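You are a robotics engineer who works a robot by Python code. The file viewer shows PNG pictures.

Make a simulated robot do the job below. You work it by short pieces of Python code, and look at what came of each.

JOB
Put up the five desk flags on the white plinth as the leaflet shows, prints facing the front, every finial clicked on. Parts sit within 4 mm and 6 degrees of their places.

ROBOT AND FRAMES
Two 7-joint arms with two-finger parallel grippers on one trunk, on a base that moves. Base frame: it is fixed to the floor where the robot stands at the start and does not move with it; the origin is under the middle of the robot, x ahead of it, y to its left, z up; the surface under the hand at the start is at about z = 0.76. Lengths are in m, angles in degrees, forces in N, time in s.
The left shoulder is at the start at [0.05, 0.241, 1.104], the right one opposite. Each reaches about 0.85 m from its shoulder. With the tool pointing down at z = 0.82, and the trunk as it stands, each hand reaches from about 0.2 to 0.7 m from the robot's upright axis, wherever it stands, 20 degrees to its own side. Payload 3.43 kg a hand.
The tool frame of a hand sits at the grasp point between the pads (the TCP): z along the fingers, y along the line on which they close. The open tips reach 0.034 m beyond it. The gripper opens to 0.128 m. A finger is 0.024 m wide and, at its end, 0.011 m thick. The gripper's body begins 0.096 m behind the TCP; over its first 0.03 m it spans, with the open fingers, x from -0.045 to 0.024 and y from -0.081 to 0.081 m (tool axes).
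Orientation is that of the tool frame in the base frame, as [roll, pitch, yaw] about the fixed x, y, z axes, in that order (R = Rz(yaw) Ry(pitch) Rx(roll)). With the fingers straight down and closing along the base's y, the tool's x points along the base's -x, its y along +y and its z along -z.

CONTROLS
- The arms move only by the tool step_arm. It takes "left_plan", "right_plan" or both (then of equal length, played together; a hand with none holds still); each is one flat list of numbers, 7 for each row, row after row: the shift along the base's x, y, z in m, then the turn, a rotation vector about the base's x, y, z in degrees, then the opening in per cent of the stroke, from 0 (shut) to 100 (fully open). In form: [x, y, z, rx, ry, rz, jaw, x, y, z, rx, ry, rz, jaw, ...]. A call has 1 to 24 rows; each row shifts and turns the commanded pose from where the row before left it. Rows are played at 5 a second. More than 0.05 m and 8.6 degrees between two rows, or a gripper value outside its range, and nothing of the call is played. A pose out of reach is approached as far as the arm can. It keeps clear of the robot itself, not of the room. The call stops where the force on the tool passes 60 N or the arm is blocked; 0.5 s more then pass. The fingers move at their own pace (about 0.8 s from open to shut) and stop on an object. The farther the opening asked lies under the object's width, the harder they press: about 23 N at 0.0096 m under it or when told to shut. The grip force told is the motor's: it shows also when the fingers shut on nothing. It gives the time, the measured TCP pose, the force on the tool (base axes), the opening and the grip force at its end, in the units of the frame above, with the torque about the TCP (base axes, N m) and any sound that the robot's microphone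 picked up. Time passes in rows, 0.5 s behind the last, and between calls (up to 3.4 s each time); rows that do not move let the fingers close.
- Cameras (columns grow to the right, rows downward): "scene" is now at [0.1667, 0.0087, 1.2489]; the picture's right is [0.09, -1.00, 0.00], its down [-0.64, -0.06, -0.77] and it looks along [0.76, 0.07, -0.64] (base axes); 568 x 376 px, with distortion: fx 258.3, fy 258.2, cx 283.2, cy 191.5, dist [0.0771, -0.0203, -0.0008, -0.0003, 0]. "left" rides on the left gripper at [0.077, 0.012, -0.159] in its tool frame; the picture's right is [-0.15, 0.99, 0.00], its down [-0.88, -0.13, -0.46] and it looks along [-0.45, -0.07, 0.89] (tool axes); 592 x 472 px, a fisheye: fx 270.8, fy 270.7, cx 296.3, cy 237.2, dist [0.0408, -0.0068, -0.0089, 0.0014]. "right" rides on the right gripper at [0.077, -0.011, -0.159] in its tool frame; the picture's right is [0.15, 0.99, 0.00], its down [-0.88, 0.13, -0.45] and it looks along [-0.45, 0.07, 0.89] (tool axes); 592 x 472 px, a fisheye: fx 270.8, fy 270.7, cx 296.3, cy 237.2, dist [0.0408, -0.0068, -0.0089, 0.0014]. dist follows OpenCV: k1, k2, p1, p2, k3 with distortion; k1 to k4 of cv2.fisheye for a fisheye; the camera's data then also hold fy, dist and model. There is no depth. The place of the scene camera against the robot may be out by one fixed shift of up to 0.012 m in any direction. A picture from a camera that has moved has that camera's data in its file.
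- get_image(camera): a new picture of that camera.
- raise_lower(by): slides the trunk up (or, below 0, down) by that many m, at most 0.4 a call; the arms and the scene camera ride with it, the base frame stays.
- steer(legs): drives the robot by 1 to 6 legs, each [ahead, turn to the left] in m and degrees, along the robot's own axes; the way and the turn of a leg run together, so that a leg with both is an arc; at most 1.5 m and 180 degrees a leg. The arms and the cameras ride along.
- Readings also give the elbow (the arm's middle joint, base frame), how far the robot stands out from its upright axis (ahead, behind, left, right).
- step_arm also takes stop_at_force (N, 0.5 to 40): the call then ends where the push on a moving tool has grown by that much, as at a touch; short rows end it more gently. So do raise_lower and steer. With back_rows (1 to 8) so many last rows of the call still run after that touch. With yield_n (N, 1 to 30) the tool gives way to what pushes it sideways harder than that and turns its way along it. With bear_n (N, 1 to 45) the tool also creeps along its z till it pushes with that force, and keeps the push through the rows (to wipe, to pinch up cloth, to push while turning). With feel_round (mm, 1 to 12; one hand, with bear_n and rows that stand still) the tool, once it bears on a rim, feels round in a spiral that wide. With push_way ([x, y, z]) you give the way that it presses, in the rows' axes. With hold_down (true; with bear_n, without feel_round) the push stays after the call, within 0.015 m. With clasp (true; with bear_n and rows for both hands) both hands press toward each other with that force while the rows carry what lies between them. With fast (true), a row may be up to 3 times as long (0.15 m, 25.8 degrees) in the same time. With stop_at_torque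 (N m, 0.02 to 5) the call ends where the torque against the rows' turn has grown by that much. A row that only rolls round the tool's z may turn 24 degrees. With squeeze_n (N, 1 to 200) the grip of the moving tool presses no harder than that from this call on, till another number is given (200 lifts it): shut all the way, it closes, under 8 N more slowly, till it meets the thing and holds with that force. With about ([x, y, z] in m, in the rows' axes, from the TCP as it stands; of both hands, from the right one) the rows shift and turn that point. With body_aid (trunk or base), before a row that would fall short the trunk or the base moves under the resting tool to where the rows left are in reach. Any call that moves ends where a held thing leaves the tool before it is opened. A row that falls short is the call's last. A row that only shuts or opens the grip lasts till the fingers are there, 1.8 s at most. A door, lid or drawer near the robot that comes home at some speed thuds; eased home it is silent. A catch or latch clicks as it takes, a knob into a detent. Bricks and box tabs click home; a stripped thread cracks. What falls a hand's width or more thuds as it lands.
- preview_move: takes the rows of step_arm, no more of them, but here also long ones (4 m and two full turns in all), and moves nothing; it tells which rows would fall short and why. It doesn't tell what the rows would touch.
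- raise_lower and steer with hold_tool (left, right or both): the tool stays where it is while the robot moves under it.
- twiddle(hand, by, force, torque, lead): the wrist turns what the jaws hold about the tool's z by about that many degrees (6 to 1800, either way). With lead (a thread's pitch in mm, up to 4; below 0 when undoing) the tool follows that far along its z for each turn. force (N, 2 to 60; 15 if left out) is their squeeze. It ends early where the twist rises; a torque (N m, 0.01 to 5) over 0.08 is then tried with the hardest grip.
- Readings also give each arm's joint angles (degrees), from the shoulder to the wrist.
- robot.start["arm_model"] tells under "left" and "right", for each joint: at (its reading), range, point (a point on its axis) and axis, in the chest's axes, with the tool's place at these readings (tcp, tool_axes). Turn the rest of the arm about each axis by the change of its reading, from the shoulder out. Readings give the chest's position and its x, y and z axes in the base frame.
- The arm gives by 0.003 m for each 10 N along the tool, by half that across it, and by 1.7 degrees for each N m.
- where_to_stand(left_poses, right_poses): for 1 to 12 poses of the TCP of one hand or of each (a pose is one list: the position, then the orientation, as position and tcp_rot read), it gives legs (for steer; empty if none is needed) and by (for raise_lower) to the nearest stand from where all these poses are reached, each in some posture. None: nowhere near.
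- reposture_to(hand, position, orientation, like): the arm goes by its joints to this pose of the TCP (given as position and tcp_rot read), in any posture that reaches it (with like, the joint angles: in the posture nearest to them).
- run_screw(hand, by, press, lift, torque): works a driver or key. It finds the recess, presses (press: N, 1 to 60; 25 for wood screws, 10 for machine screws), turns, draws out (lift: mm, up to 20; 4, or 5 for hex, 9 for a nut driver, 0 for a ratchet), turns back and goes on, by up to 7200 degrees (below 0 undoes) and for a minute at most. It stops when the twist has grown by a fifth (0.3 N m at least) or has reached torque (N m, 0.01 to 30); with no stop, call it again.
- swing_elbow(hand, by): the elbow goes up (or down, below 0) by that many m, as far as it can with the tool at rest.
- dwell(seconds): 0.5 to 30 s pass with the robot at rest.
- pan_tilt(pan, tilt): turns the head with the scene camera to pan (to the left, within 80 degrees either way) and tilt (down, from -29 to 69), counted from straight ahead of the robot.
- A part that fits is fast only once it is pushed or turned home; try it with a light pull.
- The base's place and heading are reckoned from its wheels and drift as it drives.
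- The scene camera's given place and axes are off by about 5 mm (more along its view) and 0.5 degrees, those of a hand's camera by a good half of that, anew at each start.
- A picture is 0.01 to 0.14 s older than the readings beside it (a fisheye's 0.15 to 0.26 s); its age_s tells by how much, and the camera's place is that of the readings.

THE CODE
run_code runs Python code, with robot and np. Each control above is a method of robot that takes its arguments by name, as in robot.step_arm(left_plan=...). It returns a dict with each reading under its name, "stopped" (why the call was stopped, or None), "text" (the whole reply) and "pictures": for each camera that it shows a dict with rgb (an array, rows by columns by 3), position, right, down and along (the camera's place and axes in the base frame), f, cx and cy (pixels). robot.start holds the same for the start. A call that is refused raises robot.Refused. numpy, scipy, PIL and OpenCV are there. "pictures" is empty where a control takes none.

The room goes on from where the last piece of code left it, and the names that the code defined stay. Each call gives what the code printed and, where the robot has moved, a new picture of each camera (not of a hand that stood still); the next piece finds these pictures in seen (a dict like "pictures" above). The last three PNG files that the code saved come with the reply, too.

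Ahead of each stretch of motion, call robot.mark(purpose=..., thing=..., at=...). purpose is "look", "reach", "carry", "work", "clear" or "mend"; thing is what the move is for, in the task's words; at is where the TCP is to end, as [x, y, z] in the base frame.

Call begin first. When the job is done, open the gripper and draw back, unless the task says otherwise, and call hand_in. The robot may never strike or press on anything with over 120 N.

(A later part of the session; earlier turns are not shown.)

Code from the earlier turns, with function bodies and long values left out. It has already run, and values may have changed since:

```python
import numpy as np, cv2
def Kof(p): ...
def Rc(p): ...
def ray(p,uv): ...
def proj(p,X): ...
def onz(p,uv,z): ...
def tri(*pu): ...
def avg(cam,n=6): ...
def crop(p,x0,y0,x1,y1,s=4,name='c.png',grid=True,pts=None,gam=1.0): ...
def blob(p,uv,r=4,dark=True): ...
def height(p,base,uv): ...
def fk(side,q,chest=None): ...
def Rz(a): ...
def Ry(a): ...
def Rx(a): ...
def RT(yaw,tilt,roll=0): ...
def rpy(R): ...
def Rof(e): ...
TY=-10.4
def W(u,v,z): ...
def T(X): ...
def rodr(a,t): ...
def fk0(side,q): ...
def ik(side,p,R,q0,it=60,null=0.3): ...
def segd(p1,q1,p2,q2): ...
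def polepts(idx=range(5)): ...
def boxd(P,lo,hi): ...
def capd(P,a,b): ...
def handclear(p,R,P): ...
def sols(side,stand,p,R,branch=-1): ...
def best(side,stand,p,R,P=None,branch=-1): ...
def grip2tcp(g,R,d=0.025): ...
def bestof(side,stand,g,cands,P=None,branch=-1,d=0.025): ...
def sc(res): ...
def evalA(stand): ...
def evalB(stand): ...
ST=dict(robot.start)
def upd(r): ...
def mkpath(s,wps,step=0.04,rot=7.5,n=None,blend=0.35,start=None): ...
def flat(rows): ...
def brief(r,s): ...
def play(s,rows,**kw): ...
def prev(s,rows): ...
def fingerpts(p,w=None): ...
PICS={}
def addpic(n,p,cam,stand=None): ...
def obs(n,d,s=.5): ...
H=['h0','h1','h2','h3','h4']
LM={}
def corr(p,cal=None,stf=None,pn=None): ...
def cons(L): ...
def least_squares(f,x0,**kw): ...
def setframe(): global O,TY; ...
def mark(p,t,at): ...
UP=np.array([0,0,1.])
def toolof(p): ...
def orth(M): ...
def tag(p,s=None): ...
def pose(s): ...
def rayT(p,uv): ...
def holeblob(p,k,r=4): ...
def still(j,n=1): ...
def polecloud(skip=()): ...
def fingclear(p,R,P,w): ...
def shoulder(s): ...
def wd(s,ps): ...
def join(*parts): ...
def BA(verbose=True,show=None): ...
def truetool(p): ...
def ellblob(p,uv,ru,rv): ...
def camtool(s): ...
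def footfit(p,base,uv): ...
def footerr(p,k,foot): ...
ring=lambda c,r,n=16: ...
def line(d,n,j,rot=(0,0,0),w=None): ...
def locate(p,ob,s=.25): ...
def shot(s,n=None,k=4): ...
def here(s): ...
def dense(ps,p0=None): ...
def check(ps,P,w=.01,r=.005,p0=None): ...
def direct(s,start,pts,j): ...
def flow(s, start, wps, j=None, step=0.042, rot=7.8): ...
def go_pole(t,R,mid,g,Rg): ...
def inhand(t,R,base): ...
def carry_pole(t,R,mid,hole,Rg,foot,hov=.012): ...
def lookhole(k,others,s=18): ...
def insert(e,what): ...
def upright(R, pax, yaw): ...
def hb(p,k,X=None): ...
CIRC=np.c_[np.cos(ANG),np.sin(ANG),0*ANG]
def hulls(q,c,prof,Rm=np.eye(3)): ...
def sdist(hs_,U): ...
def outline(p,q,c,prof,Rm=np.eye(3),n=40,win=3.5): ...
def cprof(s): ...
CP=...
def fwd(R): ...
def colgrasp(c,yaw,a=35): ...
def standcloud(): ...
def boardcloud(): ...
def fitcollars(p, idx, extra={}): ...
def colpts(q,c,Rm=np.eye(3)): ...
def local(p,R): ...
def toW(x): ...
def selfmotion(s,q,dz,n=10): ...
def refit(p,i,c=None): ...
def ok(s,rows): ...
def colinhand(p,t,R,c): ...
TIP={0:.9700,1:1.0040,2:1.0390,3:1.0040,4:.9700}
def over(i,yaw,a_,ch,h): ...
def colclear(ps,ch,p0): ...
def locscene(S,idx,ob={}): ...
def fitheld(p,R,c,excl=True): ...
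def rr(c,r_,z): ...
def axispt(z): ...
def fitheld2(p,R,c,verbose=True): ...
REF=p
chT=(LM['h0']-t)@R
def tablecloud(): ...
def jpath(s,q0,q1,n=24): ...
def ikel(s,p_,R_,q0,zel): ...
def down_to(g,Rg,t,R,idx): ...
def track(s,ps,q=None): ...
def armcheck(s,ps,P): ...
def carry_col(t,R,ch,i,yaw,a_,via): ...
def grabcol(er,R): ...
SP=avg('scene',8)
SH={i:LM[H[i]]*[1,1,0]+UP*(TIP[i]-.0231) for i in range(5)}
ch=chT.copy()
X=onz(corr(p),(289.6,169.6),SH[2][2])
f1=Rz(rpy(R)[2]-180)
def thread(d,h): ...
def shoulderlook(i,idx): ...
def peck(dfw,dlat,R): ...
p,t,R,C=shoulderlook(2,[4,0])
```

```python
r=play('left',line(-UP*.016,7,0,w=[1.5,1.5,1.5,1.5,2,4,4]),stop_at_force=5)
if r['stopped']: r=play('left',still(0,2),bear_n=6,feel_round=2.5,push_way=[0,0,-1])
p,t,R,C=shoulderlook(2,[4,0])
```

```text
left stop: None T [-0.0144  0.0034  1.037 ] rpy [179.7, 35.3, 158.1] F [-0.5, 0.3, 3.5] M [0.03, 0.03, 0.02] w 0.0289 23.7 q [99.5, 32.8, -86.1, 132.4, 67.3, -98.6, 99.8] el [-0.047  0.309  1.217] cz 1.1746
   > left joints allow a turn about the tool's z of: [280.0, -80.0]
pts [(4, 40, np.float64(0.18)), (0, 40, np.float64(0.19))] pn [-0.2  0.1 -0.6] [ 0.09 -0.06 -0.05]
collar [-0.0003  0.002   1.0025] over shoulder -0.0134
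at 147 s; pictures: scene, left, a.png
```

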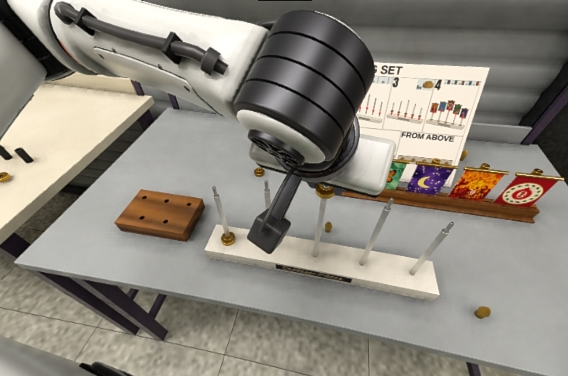

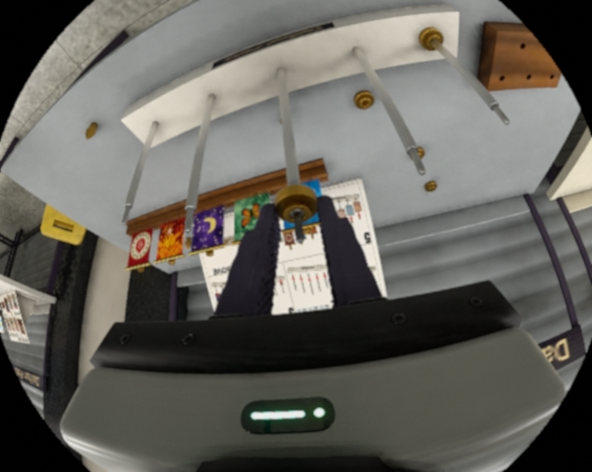

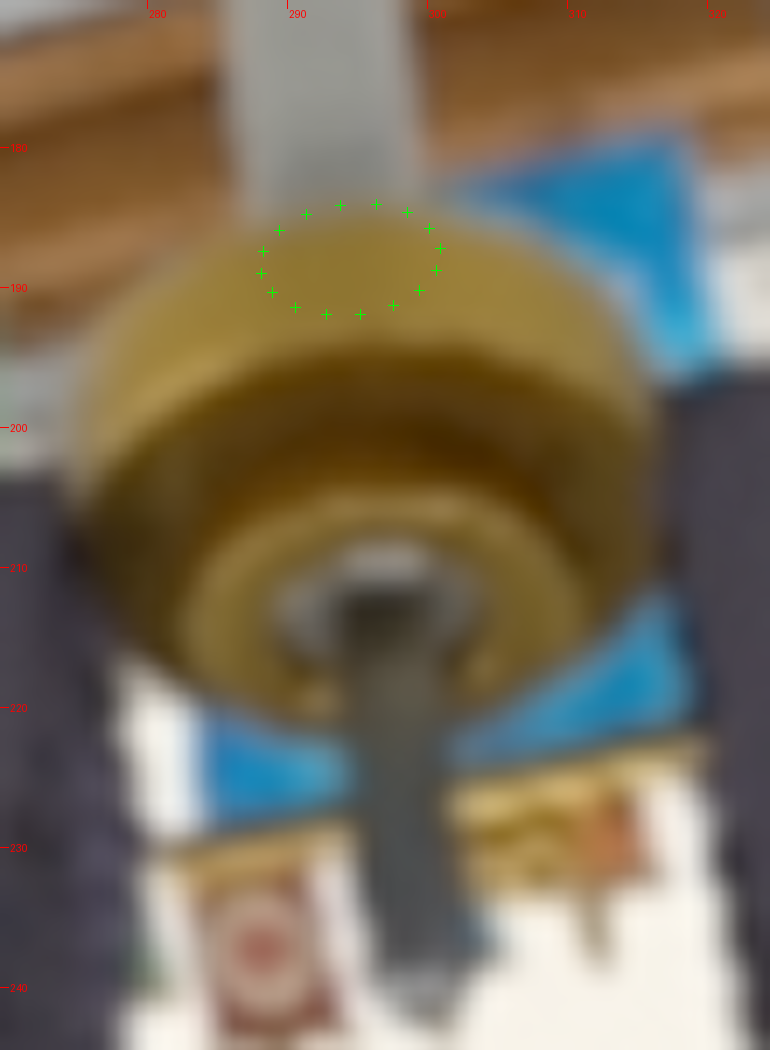

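```python
_=fitheld2(p,R,ch); print((_[0]-ch)@R.T@f1*1000)
r=play('left',np.r_[line(-UP*.02,5,0,w=[2,3,5,5,5]),still(0,2)],stop_at_force=7)
p,t,R,C=shoulderlook(2,[4,0]); _=fitheld2(p,R,ch)
```

```text
L53 shift [-1.35 -0.65] near side up by -11.6 14 0.32
[-0.3488 -0.6507  0.1015]
left stop: None T [-0.0153  0.002   1.0174] rpy [179.7, 35.2, 158.1] F [0.4, 0.2, 2.8] M [-0.05, 0.05, -0.04] w 0.0289 23.3 q [97.1, 32.5, -88.3, 132.9, 63.7, -97.7, 100.9] el [-0.047  0.311  1.209] cz 1.1745
   > left joints allow a turn about the tool's z of: [290.0, -80.0]
pts [(4, 40, np.float64(0.13)), (0, 13, np.float64(0.39))] pn [-0.4 -0.  -1.2] [ 0.02 -0.06 -0.07]
collar [-0.0014  0.0006  0.9824] over shoulder -0.0335
L54 shift [-0.07  0.08] near side up by -1.6 2 0.0
at 148 s; pictures: scene, left, a.png
```

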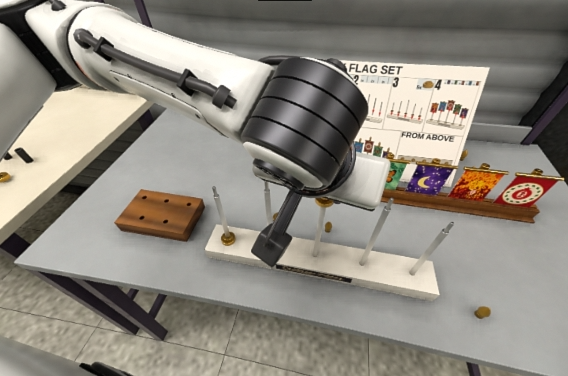

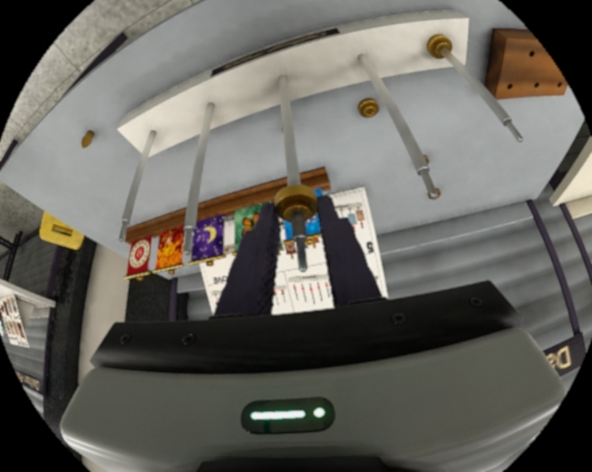

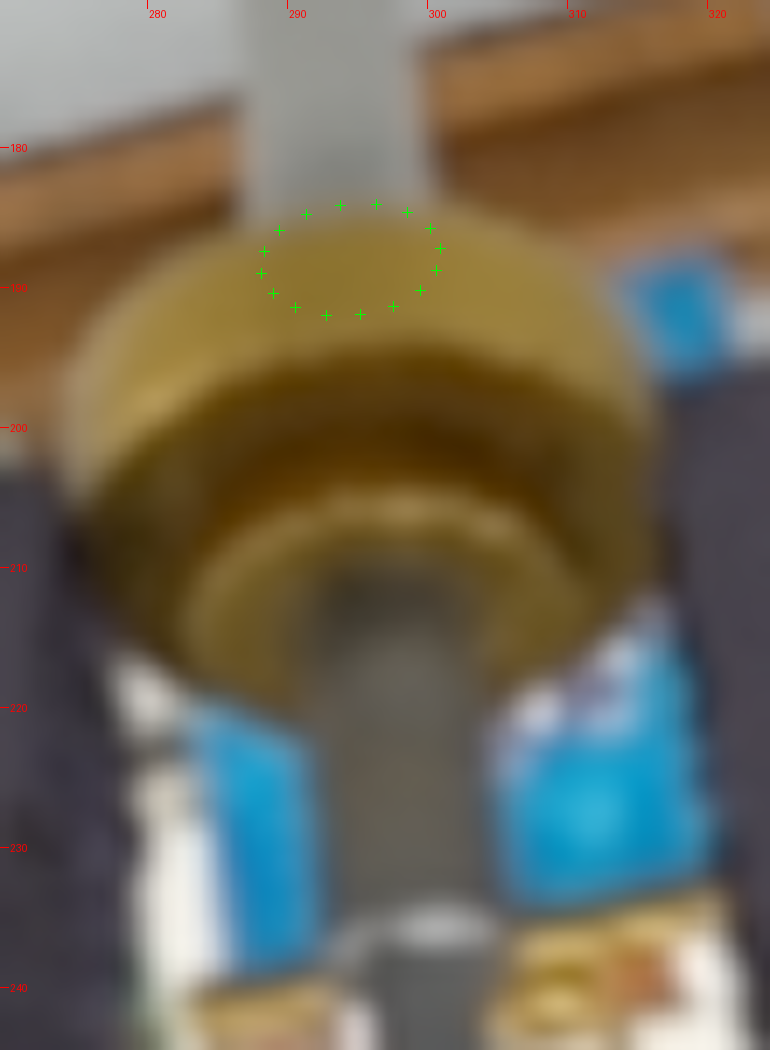

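```python
def slide_down(i,C,extra=np.zeros(3),F=5):
    rem=C[2]-LM['h0'][2]; n=int(np.ceil((rem-.007)/.035))
    rows=np.r_[line(-UP*(rem-.007)+(LM[H[i]]-C)*[1,1,0]+extra,n,0),line(-UP*.011,4,0,w=[3,2,2,3])]
    ok('left',rows); return play('left',rows,stop_at_force=F)
r=slide_down(2,C,f1[:,0]*.0012,F=6)
p=shot('left'); t,R=fitcollars(p,[4,1,0]); C=t+R@ch; print(T(C),rpy(R))
crop(p,240,150,355,265,9,'a.png',gam=.8)
```

```text
left stop: stopped in row 10 (left hand): the force on the tool changed by as much as was asked; the commanded pose now lies on the row's line, as far along as the tool got T [-0.0128  0.0026  0.8338] rpy [179.6, 35.2, 158.1] F [0.3, 0.5, 0.7] M [0.02, -0.01, -0.01] w 0.0289 23.1 q [77.1, 30.1, -109.5, 125.2, 31.1, -86.0, 108.4] el [-0.051  0.299  1.109] cz 1.1744
   > left joints allow a turn about the tool's z of: [320.0, -140.0]
   > stopped in row 10 (left hand): the force on the tool changed by as much as was asked; the commanded pose now lies on the row's line, as far along as the tool got
pts [(4, 37, np.float64(0.42))] pn [-0.7  0.6 -1.3] [ 0.05  0.01 -0.02]
[0.0009 0.0009 0.798 ] [179.6985  35.1722 158.2479]
at 157 s; pictures: scene, left, a.png
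```

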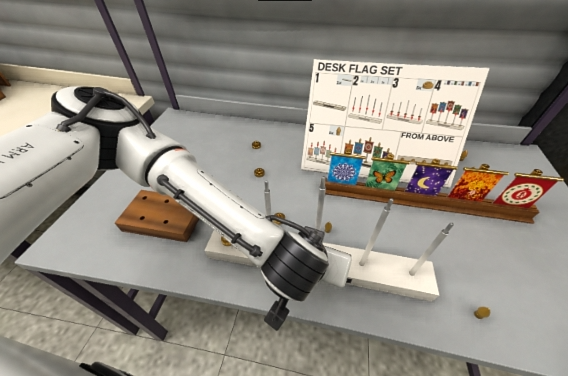

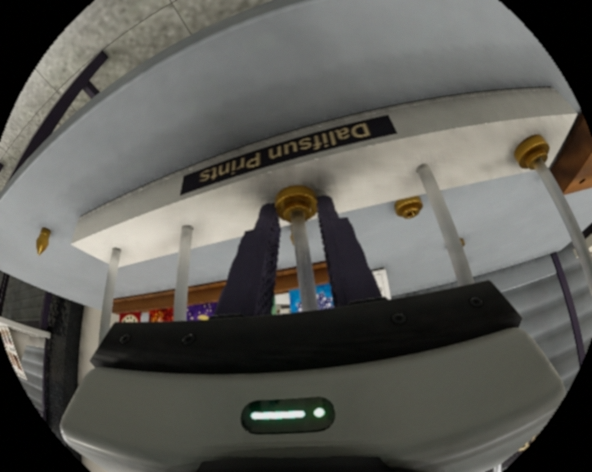

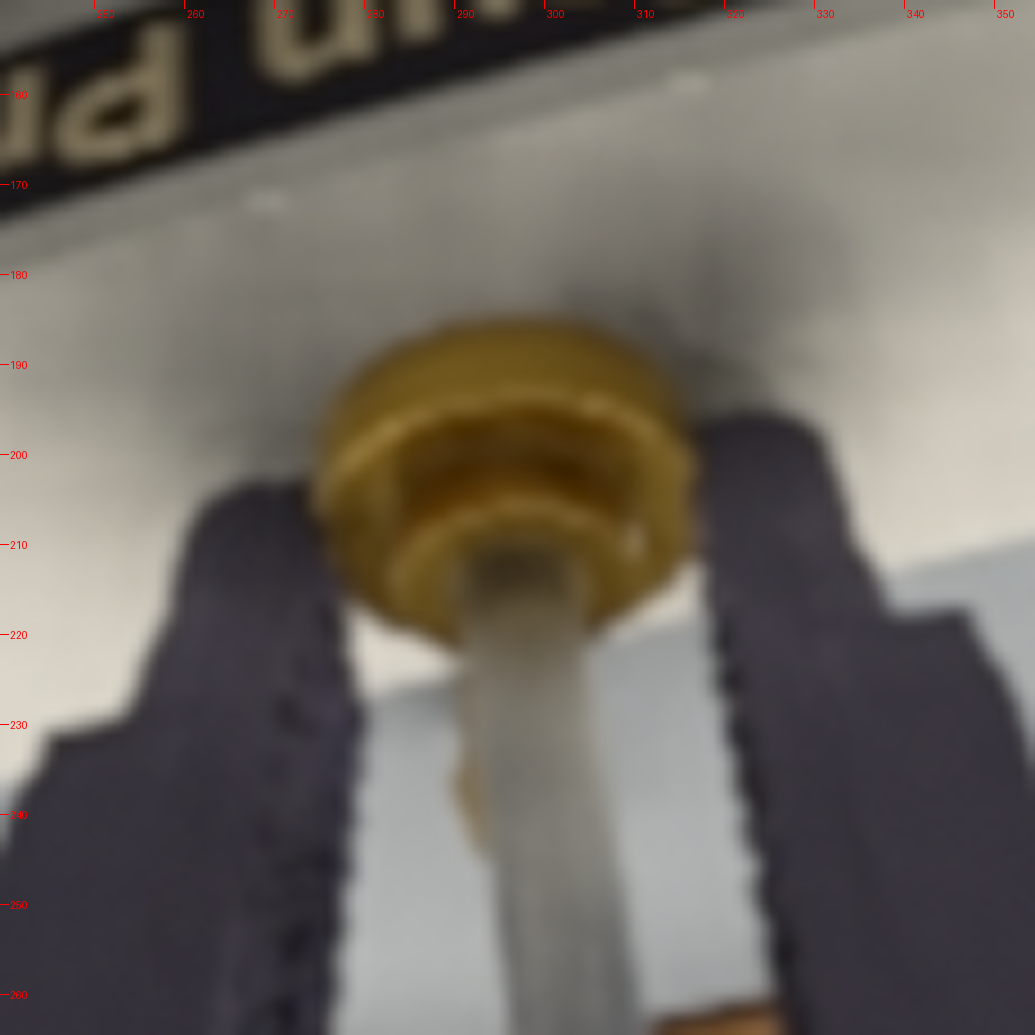

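```python
def go_col(t,R,i,g,Rg,via):
    f0=fwd(R)
    a=direct('left',(t,R),[(t+UP*.012-f0*.003,R),(t+UP*.045-f0*.012,R)],40)
    top=t-f0*.016; top[2]=max(TIP[j] for j in range(max(0,i-1),min(5,i+2)) if j<=i)+.062
    b=flow('left',a[1][-1],[(top,R,40,.022)]+via+[(g+UP*.075,Rg)],40,step=.046)
    c=direct('left',b[1][-1],[(g+UP*.045,Rg),(g+UP*.028,Rg),(g+UP*.022,Rg),(g+UP*.022,Rg)],40)
    return join(a,b,c)
g,Rg=colgrasp(CP[1],-38)
rows,ps=go_col(t,R,2,g,Rg,[(W(.09,.08,1.10),RT(TY-22,35)),(W(.235,.20,.99),Rg)])
ok('left',rows); c1=check(ps,np.r_[polecloud(),boardcloud()],w=.051,p0=(t,R)); print(wd('left',ps)); c2=armcheck('left',ps+[(g,Rg)],polecloud())
assert c1>.012 and c2>.03
mark('clear','collar',ps[1][0]); r=play('left',line(UP*.001,1,40))
mark('reach','collar',g); r=play('left',rows)
p=shot('left'); t,R=fitcollars(p,[1,0]); print((g-t)@Rz(rpy(R)[2]-180)*1000,rpy(R),rpy(Rg))
```

```text
hand clear 0.017 at 0.0, finger clear 0.019 at 6.0, rows 21
[0.308 0.288 0.274 0.268 0.27  0.278 0.293 0.303 0.323 0.345 0.366 0.391 0.423 0.456 0.479 0.49  0.504 0.512 0.517 0.518 0.518]
arm clear 0.078 at 0.0 end q [ 64.  53. -84.  69.  88. -37. -13.] elbow [-0.11   0.411  1.089]
left stop: None T [-0.0121  0.0042  0.835 ] rpy [179.6, 35.2, 158.1] F [-0.9, -1.0, -0.5] M [-0.01, 0.02, -0.02] w 0.051 0.0 q [77.2, 30.2, -109.4, 125.3, 31.2, -86.1, 108.3] el [-0.051  0.3    1.109] cz 1.1745
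   > left joints allow a turn about the tool's z of: [320.0, -140.0]
left stop: None T [0.2547 0.2042 0.819 ] rpy [-179.9, 35.4, 130.4] F [-0.6, 0.5, -0.5] M [-0.02, 0.02, -0.01] w 0.051 0.1 q [67.1, 54.4, -84.5, 71.0, 89.1, -38.3, -12.2] el [-0.109  0.417  1.101] cz 1.1748
   > left joints allow a turn about the tool's z of: [160.0, -180.0]
pts [(1, 25, np.float64(0.24)), (0, 40, np.float64(0.19))] pn [ 0.4 -0.1 -0.1] [ 0.05 -0.02 -0.05]
[ -1.3396  -0.089  -22.284 ] [-179.7968   35.4216  130.5702] [-180.       35.      130.6871]
at 162 s; pictures: scene, left
```

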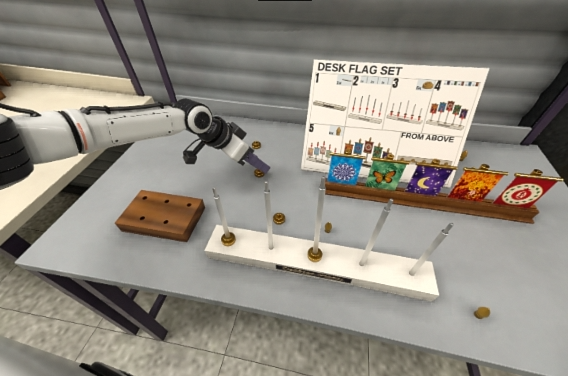

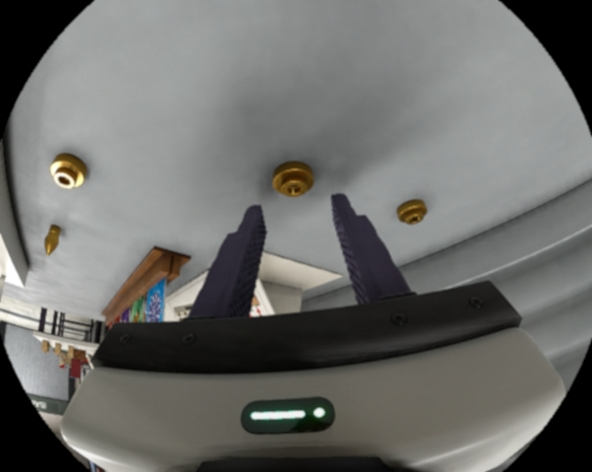

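```python
g=g-UP*.0008+fwd(Rg)*.0005
p,t,R,er=down_to(g,Rg,t,R,[1,0,4])
```

```text
left stop: None T [0.2525 0.2039 0.7958] rpy [179.8, 34.9, 130.7] F [0.2, -0.6, -0.1] M [-0.01, -0.01, -0.01] w 0.051 0.0 q [64.9, 52.6, -84.7, 68.6, 88.4, -36.4, -12.5] el [-0.111  0.414  1.09 ] cz 1.1748
   > left joints allow a turn about the tool's z of: [160.0, -180.0]
pts [(1, 19, np.float64(0.19)), (0, 40, np.float64(0.37)), (4, 16, np.float64(0.22))] pn [0.  1.1 1. ] [-0.02  0.01  0.02]
[ 0.1091  0.0686 -2.0193] [179.8735  34.8585 130.9026] [-180.       35.      130.6871]
at 163 s; pictures: scene, left, a.png
```

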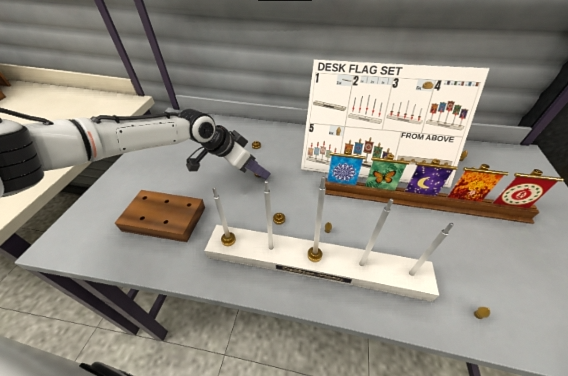

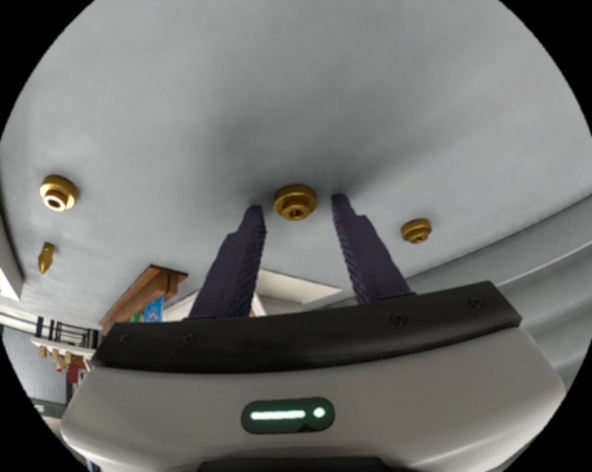

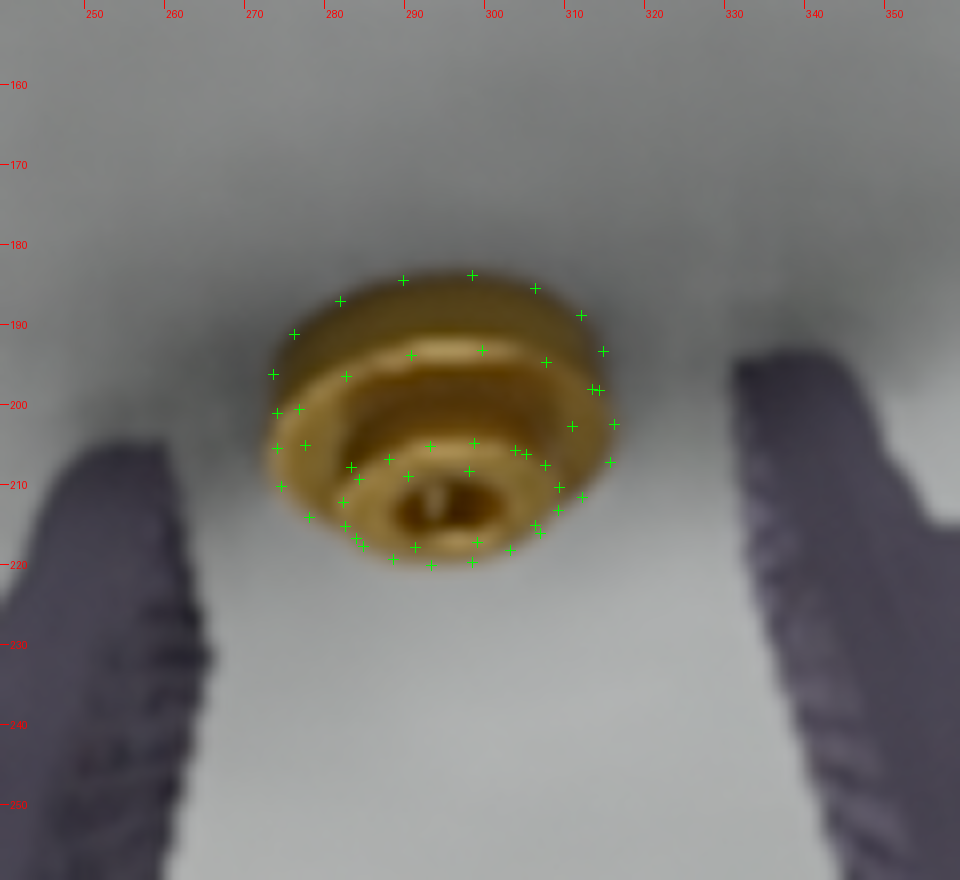

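```python
d=-UP*.0026-R[:,1]*.0004
mark('reach','collar',t+d); r=play('left',np.r_[line(d,1,34),still(34)])
print(ST['left_ft_force'])
r=play('left',still(0))
assert .029<ST['left_grip_width']<.033
pg=shot('left'); t2,R=fitcollars(pg,[0,4]); ch=(CP[1]-t2)@R; ch[1]=.0007; AG=rpy(R)[1]; print(ch,AG)
crop(pg,260,170,335,235,10,'a.png',gam=.7,pts=colpts(camtool('left'),chT,R.T))
rows,ps=carry_col(t2,R,chT,3,-15,AG,[(W(.21,.18,.98),RT(TY-35,AG)),(W(.09,.0,1.10),RT(TY-22,AG)),(W(.02,-.075,1.085),RT(TY-16,AG))])
ok('left',np.r_[rows,line(-UP*.215,5,0)]); c1=check(ps,np.r_[polecloud(),boardcloud()],w=.031,p0=(t2,R)); print(wd('left',ps),colclear(ps,ch,(t2,R)))
armcheck('left',ps,polecloud()); armcheck('left',ps+[(ps[-1][0]-UP*z,ps[-1][1]) for z in(.05,.1,.15,.215)],polecloud())
```

```text
left stop: None T [0.2542 0.2041 0.7952] rpy [179.9, 34.9, 130.7] F [-1.0, 0.1, 1.0] M [-0.04, 0.04, -0.04] w 0.0437 0.2 q [64.7, 52.5, -84.6, 68.4, 88.5, -36.3, -12.8] el [-0.108  0.411  1.092] cz 1.1748
   > left joints allow a turn about the tool's z of: [160.0, -180.0]
[-1.0, 0.1, 1.0]
left stop: None T [0.254  0.2041 0.7953] rpy [-179.8, 34.9, 130.6] F [-0.8, -0.4, 2.5] M [-0.07, -0.02, -0.06] w 0.0311 23.1 q [64.7, 52.4, -84.4, 68.0, 89.2, -36.7, -13.6] el [-0.109  0.41   1.087] cz 1.1748
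   > left joints allow a turn about the tool's z of: [160.0, -180.0]
pts [(0, 40, np.float64(0.13)), (4, 21, np.float64(0.72))] pn [ 0.5  1.1 -0.7] [-0.08  0.17 -0.01]
[0.0109 0.0007 0.0348] 34.690886799272164
hand clear 0.087 at 9.0, finger clear 0.013 at 17.8, rows 18
[0.524 0.515 0.492 0.47  0.452 0.431 0.411 0.392 0.38  0.373 0.371 0.368 0.364 0.364 0.357 0.355 0.354 0.354] 0.007792526006370704
arm clear 0.105 at 0.0 end q [ 99.  16. -85. 117.  66. -98.  96.] elbow [-0.036  0.22   1.222]
arm clear 0.058 at 21.8 end q [  78.   14. -108.  111.   37.  -83.  106.] elbow [-0.04   0.21   1.107]
at 165 s; pictures: scene, left, a.png
```

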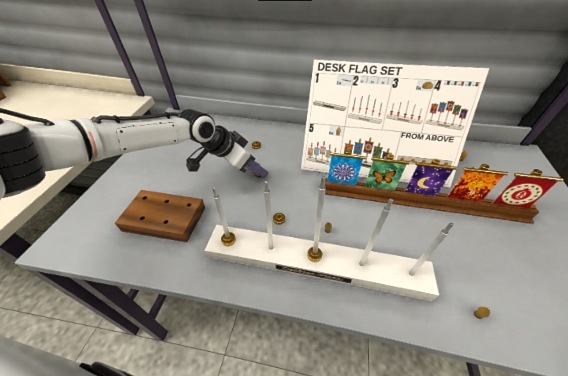

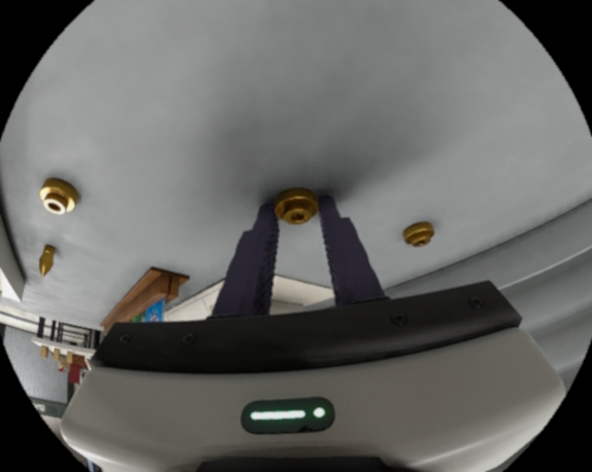

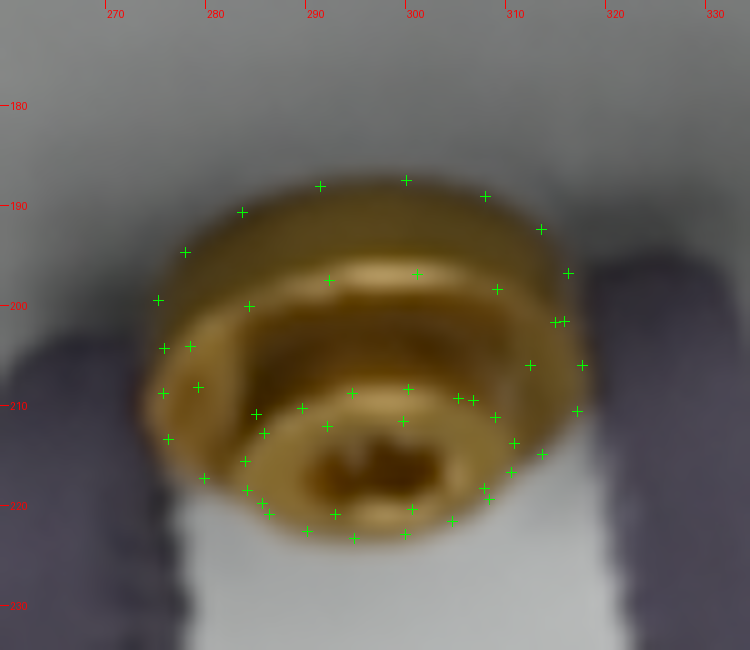

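```python
ct=camtool('left')
def chfrom(dv,depth,R):
    uv=proj(ct,chT)+[0,dv]; d=ray(ct,uv); o=ct['position']; dn=-R.T@UP; c=o+d*(depth-o@dn)/(d@dn); return c
print(chT@(-REF['tR'].T@UP)); ch=chfrom(.3,.0349,R); print(ch)
rows,ps=carry_col(t2,R,ch,3,-15,34.9,[(W(.21,.18,.98),RT(TY-35,35)),(W(.09,.0,1.10),RT(TY-22,35)),(W(.02,-.075,1.085),RT(TY-16,35))]); ok('left',rows)
mark('carry','collar',ps[-1][0]); r=play('left',rows)
def hoverlook(i,idx,ex=()):
    p=shot('left'); t,R=fitcollars(p,idx,extra={k:hb(p,k) for k in ex})
    crop(p,265,145,325,235,12,'a.png',pts=proj(corr(p),ring(SH[i],.005,12)),gam=.8); print('model shoulder px',proj(corr(p),SH[i]))
    return p,t,R
CP+=[LM['h0'].copy(),LM['h2'].copy()]
p,t,R=hoverlook(3,[4,0])
```

```text
0.03600773916136059
[0.01   0.0008 0.0355]
left stop: None T [-0.0126 -0.0942  1.0448] rpy [179.6, 34.7, 153.1] F [0.8, -0.1, 0.0] M [0.02, 0.01, 0.03] w 0.0311 23.2 q [99.1, 15.9, -85.9, 116.9, 66.4, -97.2, 96.5] el [-0.035  0.221  1.226] cz 1.1747
   > left joints allow a turn about the tool's z of: [270.0, -80.0]
pts [(4, 40, np.float64(0.17)), (0, 40, np.float64(0.21))] pn [-0.4  0.6  0.1] [0.03 0.04 0.04]
model shoulder px [290.6745 173.3753]
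at 169 s; pictures: scene, left, a.png
```

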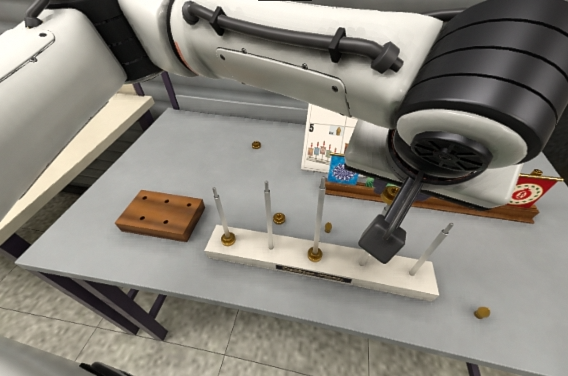

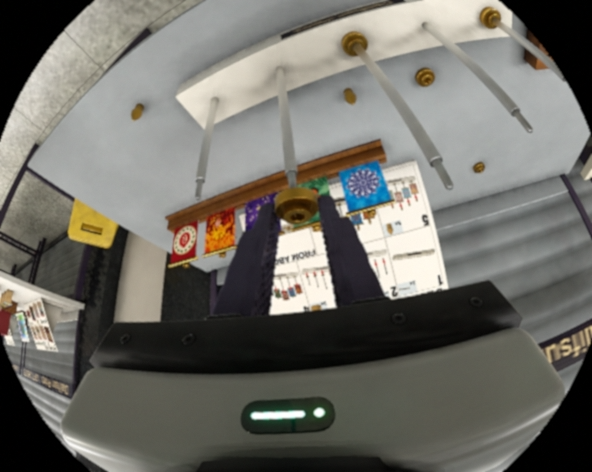

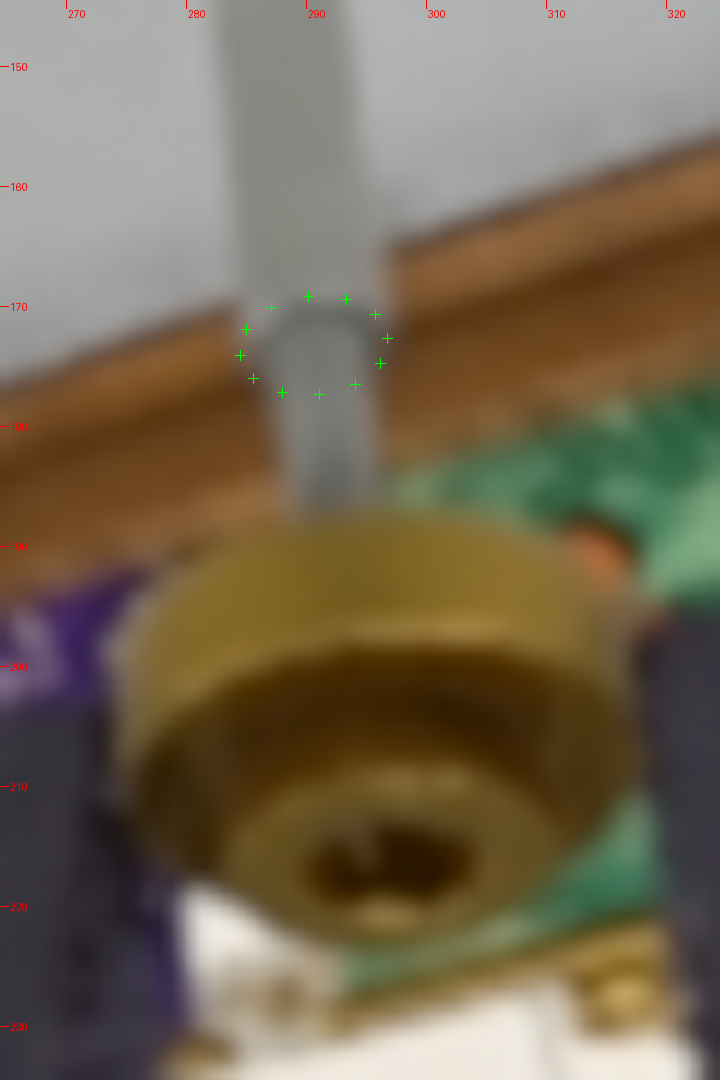

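```python
def thread1(i,p,t,R,uv):
    X=onz(corr(p),uv,SH[i][2]); C=t+R@ch; f1=Rz(rpy(R)[2]-180); print(T(X),T(C),(X-C)@f1*1000); h=C[2]-X[2]
    rows=np.r_[line(-UP*(h-.022),3,0,w=[2,2,2]),line(-UP*.019,4,0,w=[4,6,6,3]),still(0)]; rows[0,:3]+=(X-C)*[1,1,0]
    ok('left',rows); mark('work','collar onto the pole',t-UP*(C[2]-LM['h0'][2])); return play('left',rows,stop_at_force=4)
def tiplook(i,idx):
    p=shot('left',k=6); t,R=fitcollars(p,idx); C=t+R@ch; h=C[2]-SH[i][2]; print('collar',T(C),'over shoulder',round(h,4))
    ct=camtool('left'); up=R.T@UP; s=proj(ct,ch+up*(.0212-h)); k=270.8/np.linalg.norm(ch+up*(.0212-h)-ct['position'])
    pts=np.r_[s+.003*k*CIRC[:17:2,:2],proj(ct,[ch+up*z+[0,y,0] for z in(-.016,-.022,-.028) for y in(-.005,.005)]),proj(ct,[ch+up*.014+[0,y,0] for y in(-.003,.003)])]
    crop(p,275,170,320,240,16,'a.png',pts=pts,gam=.7); return p,t,R,C
r=thread1(3,p,t,R,(290.9,173.3))
p,t,R,C=tiplook(3,[4,0])
```

```text
[ 0.     -0.098   0.9809] [-0.0006 -0.0963  1.01  ] [  1.095   -1.5182 -29.0732]
left stop: None T [-0.0124 -0.0972  1.0176] rpy [179.5, 34.8, 153.6] F [0.7, -0.5, -0.1] M [0.02, 0.0, -0.02] w 0.0311 22.4 q [96.4, 15.0, -88.8, 116.7, 62.5, -96.0, 98.2] el [-0.036  0.215  1.209] cz 1.1747
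   > left joints allow a turn about the tool's z of: [280.0, -80.0]
pts [(4, 40, np.float64(0.16)), (0, 40, np.float64(0.18))] pn [-0.1  0.1 -0.5] [-0.03 -0.1  -0.13]
collar [-0.0002 -0.0993  0.983 ] over shoulder 0.0021
at 171 s; pictures: scene, left, a.png
```

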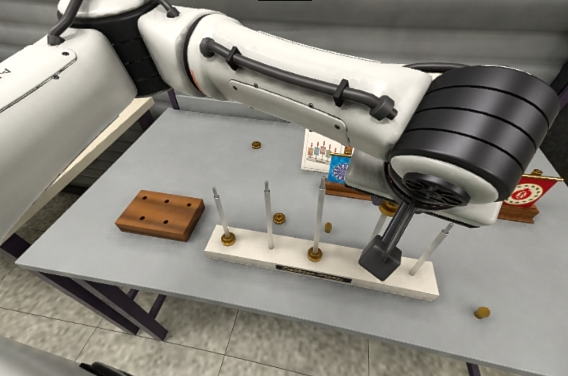

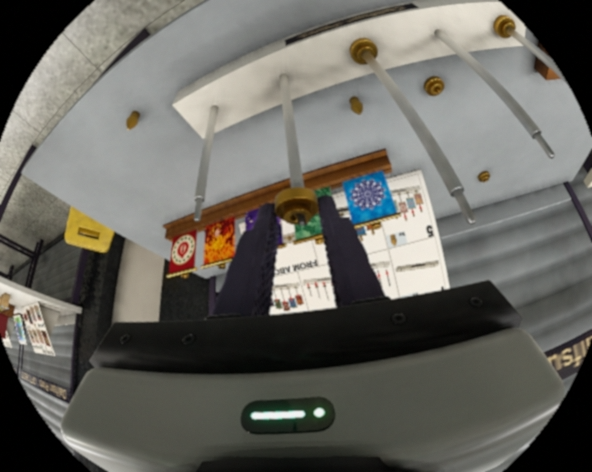

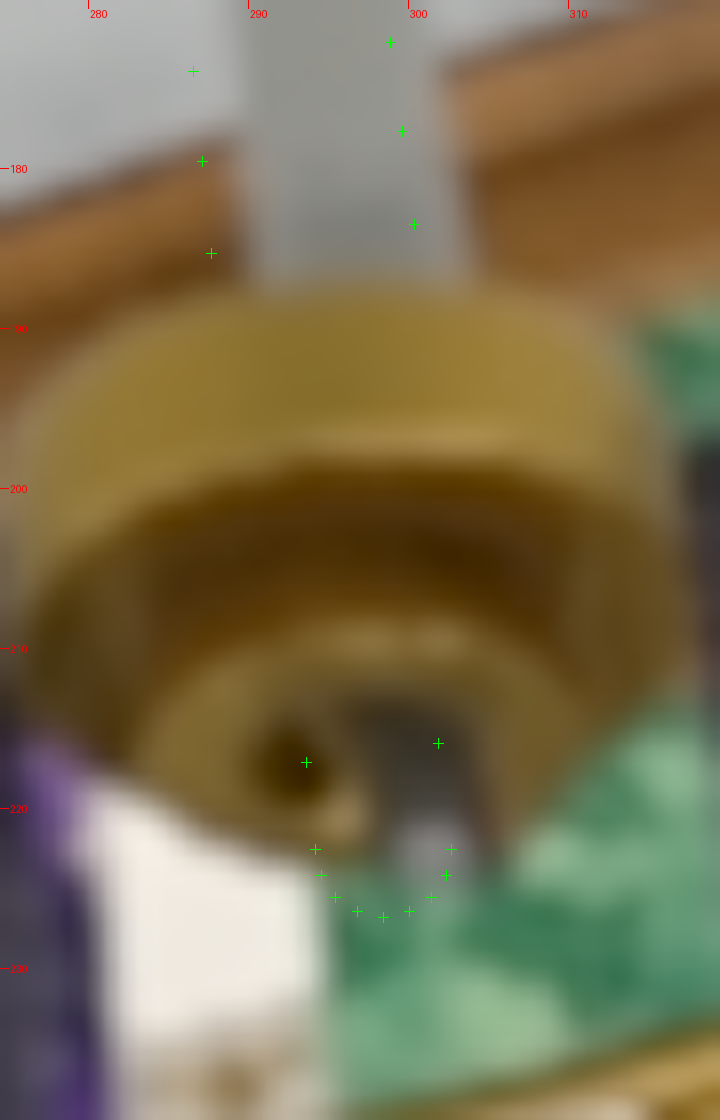

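```python
f1=Rz(rpy(R)[2]-180)
r=play('left',np.r_[line(f1[:,1]*.002-f1[:,0]*.0002,1,0),still(0)])
p,t,R,C=tiplook(3,[4,0])
```

```text
left stop: None T [-0.0118 -0.0936  1.0168] rpy [179.5, 34.8, 153.6] F [0.0, -0.4, -0.4] M [-0.01, 0.01, 0.0] w 0.0311 22.5 q [96.2, 15.7, -88.8, 117.2, 62.4, -95.9, 98.1] el [-0.034  0.22   1.206] cz 1.1747
   > left joints allow a turn about the tool's z of: [280.0, -80.0]
pts [(4, 40, np.float64(0.16)), (0, 40, np.float64(0.12))] pn [-0.1  0.7 -0.7] [-0.05 -0.04 -0.21]
collar [ 0.0006 -0.0971  0.9822] over shoulder 0.0013
at 171 s; pictures: scene, left, a.png
```

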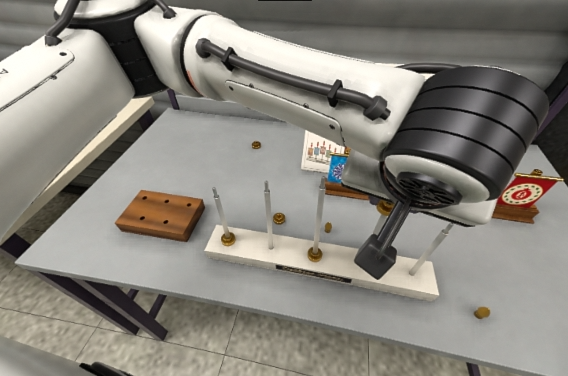

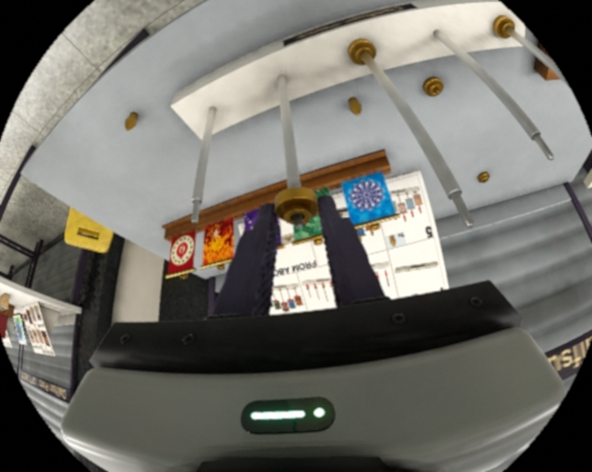

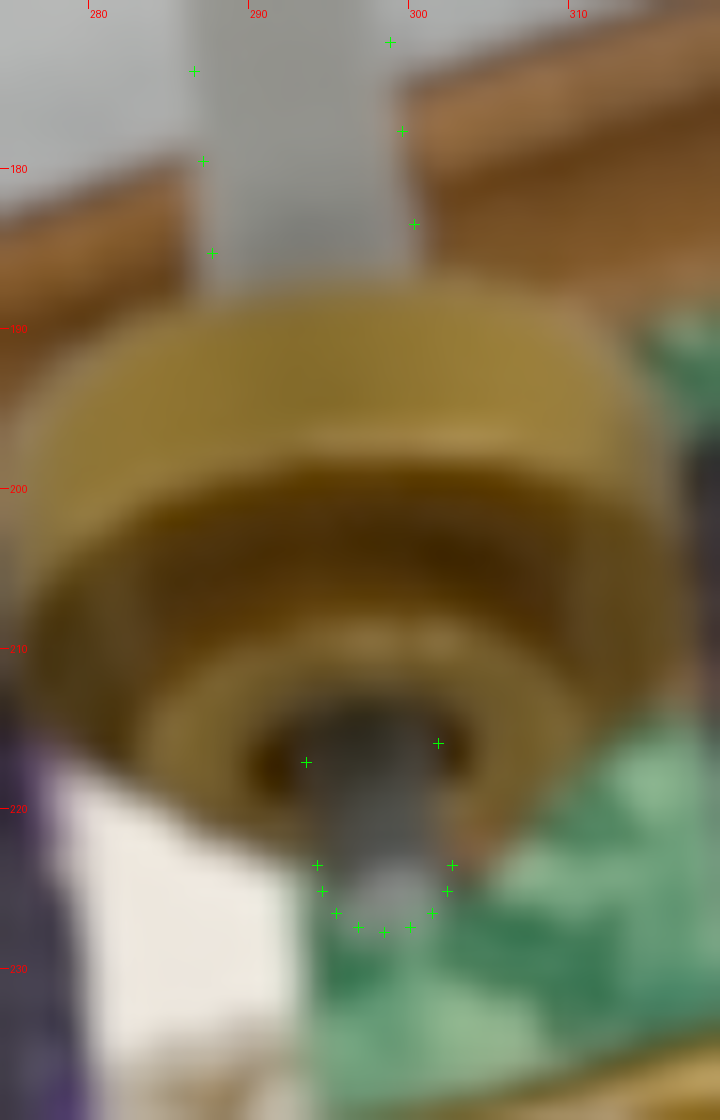

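```python
rows=line(-UP*.012,6,0,w=[1.2,1.2,1.2,2,3,3.4]); rows[0,:3]+=f1[:,0]*.0003
r=play('left',rows,stop_at_force=3)
p,t,R,C=tiplook(3,[4,0])
```

```text
left stop: stopped in row 4 (left hand): the force on the tool changed by as much as was asked; the commanded pose now lies on the row's line, as far along as the tool got T [-0.0112 -0.0954  1.0153] rpy [179.5, 34.9, 153.6] F [-0.9, 0.3, 0.9] M [0.02, -0.01, -0.05] w 0.0311 23.1 q [96.1, 15.5, -88.8, 117.2, 62.3, -96.0, 98.3] el [-0.034  0.218  1.206] cz 1.1747
   > left joints allow a turn about the tool's z of: [280.0, -80.0]
   > stopped in row 4 (left hand): the force on the tool changed by as much as was asked; the commanded pose now lies on the row's line, as far along as the tool got
pts [(4, 40, np.float64(0.15)), (0, 40, np.float64(0.11))] pn [-0.1  0.5 -1. ] [ 0.05 -0.09 -0.05]
collar [ 0.0006 -0.0975  0.9813] over shoulder 0.0004
at 173 s; pictures: scene, a.png
```

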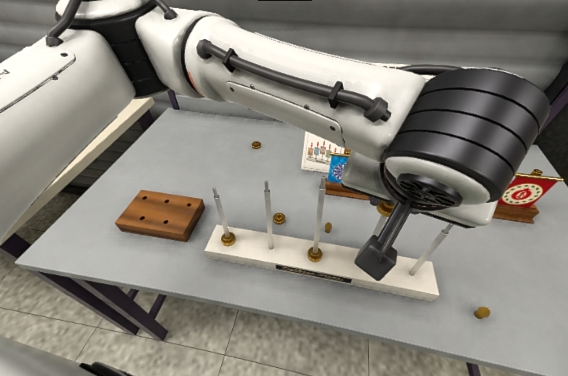

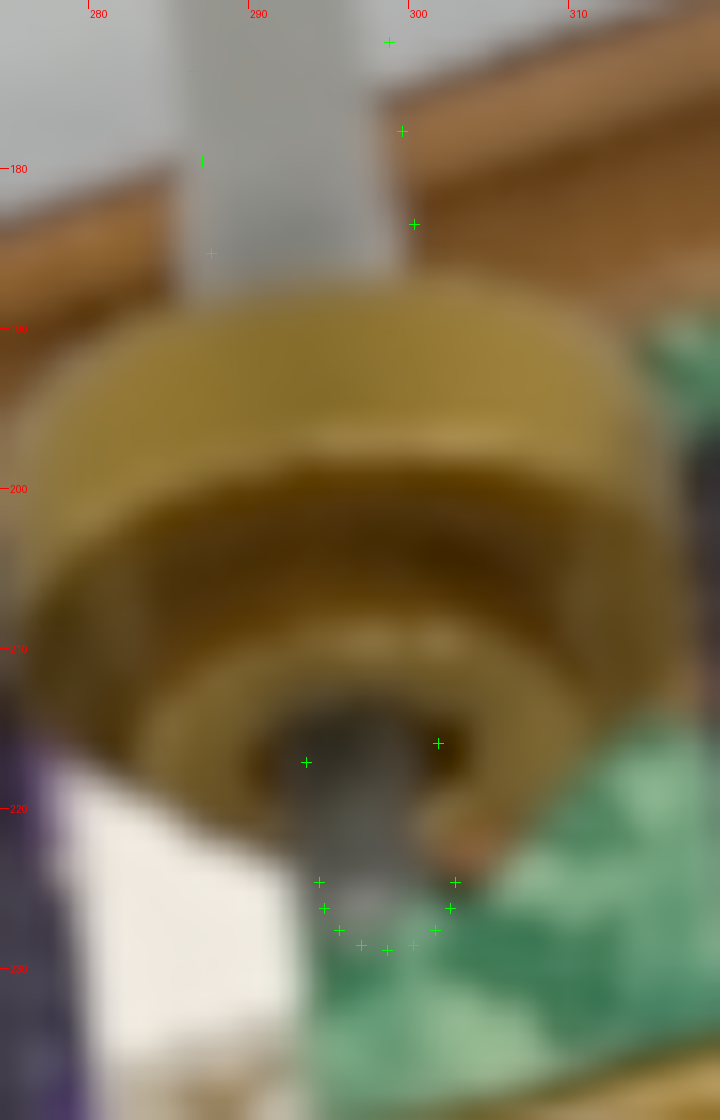

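```python
r=play('left',still(0,2),bear_n=3,feel_round=3,push_way=[0,0,-1])
p,t,R,C=tiplook(3,[4,0]); print(rpy(R))
```

```text
left stop: None T [-0.0142 -0.0947  1.0155] rpy [179.5, 35.2, 152.6] F [0.4, 1.0, 3.0] M [-0.04, -0.03, 0.01] w 0.0311 22.8 q [94.2, 15.7, -87.3, 118.1, 60.5, -97.3, 97.2] el [-0.033  0.218  1.197] cz 1.1747
   > left joints allow a turn about the tool's z of: [280.0, -80.0]
   > the left tool went since the first touch: [-0.0023, 0.0004, -0.0001]
pts [(4, 40, np.float64(0.15)), (0, 40, np.float64(0.56))] pn [-0.5 -0.1 -1. ] [0.03 0.07 0.26]
collar [-0.0025 -0.0971  0.981 ] over shoulder 0.0001
[179.545   35.1477 153.0577]
at 190 s; pictures: scene, a.png
```

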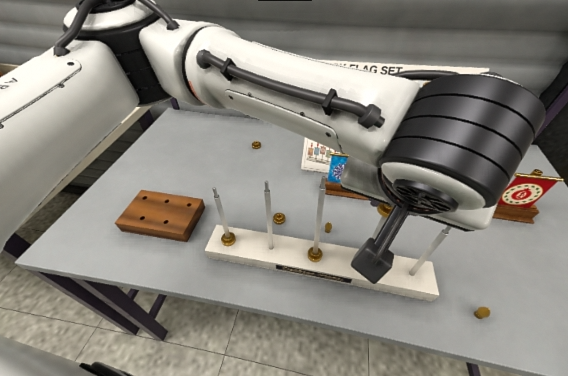

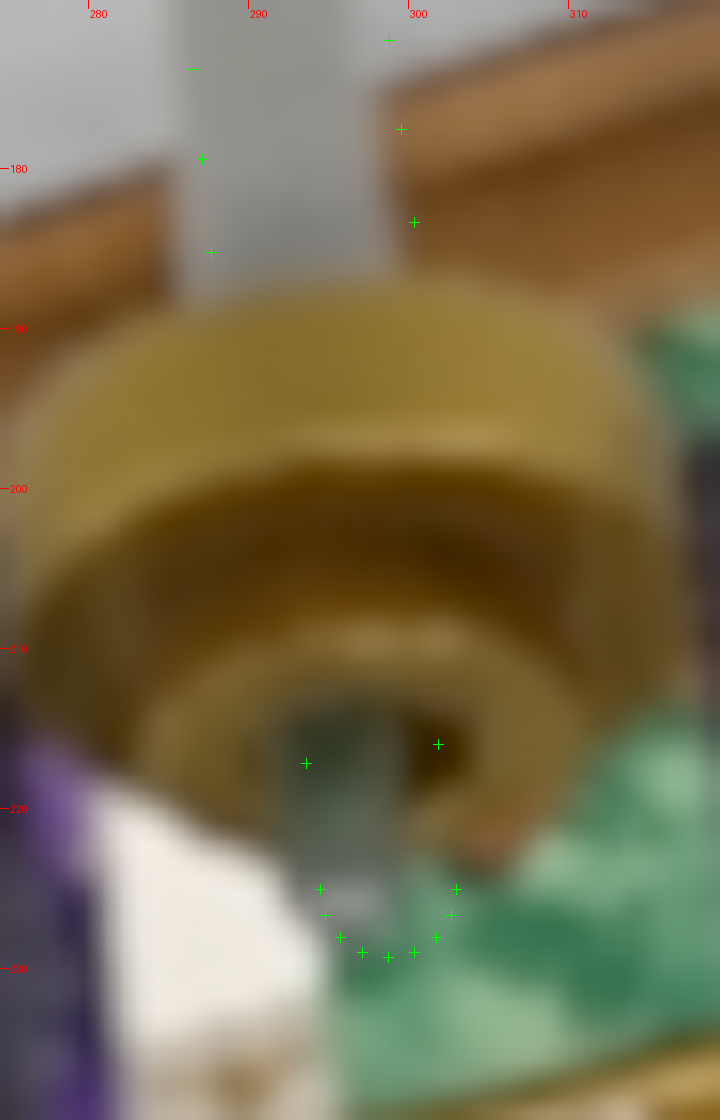

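```python
d=(W(-.0002,-.0982,0)-C)*[1,1,0]
r=play('left',np.r_[line(UP*.0024,1,0),line(d,1,0,rot=(0,0,.7)),still(0)])
p,t,R,C=tiplook(3,[4,0]); print(rpy(R))
```

```text
left stop: None T [-0.0116 -0.0968  1.0174] rpy [179.4, 35.0, 154.1] F [0.1, 0.6, 0.2] M [-0.01, 0.02, 0.02] w 0.0311 23.9 q [94.3, 15.0, -87.1, 116.9, 60.9, -98.1, 97.9] el [-0.036  0.215  1.2  ] cz 1.1747
   > left joints allow a turn about the tool's z of: [280.0, -80.0]
pts [(4, 40, np.float64(0.19)), (0, 40, np.float64(0.19))] pn [ 0.4 -0.   0.5] [ 0.09 -0.09 -0.14]
collar [ 0.0006 -0.0984  0.9825] over shoulder 0.0016
[179.4108  35.042  154.2191]
at 191 s; pictures: scene, a.png
```

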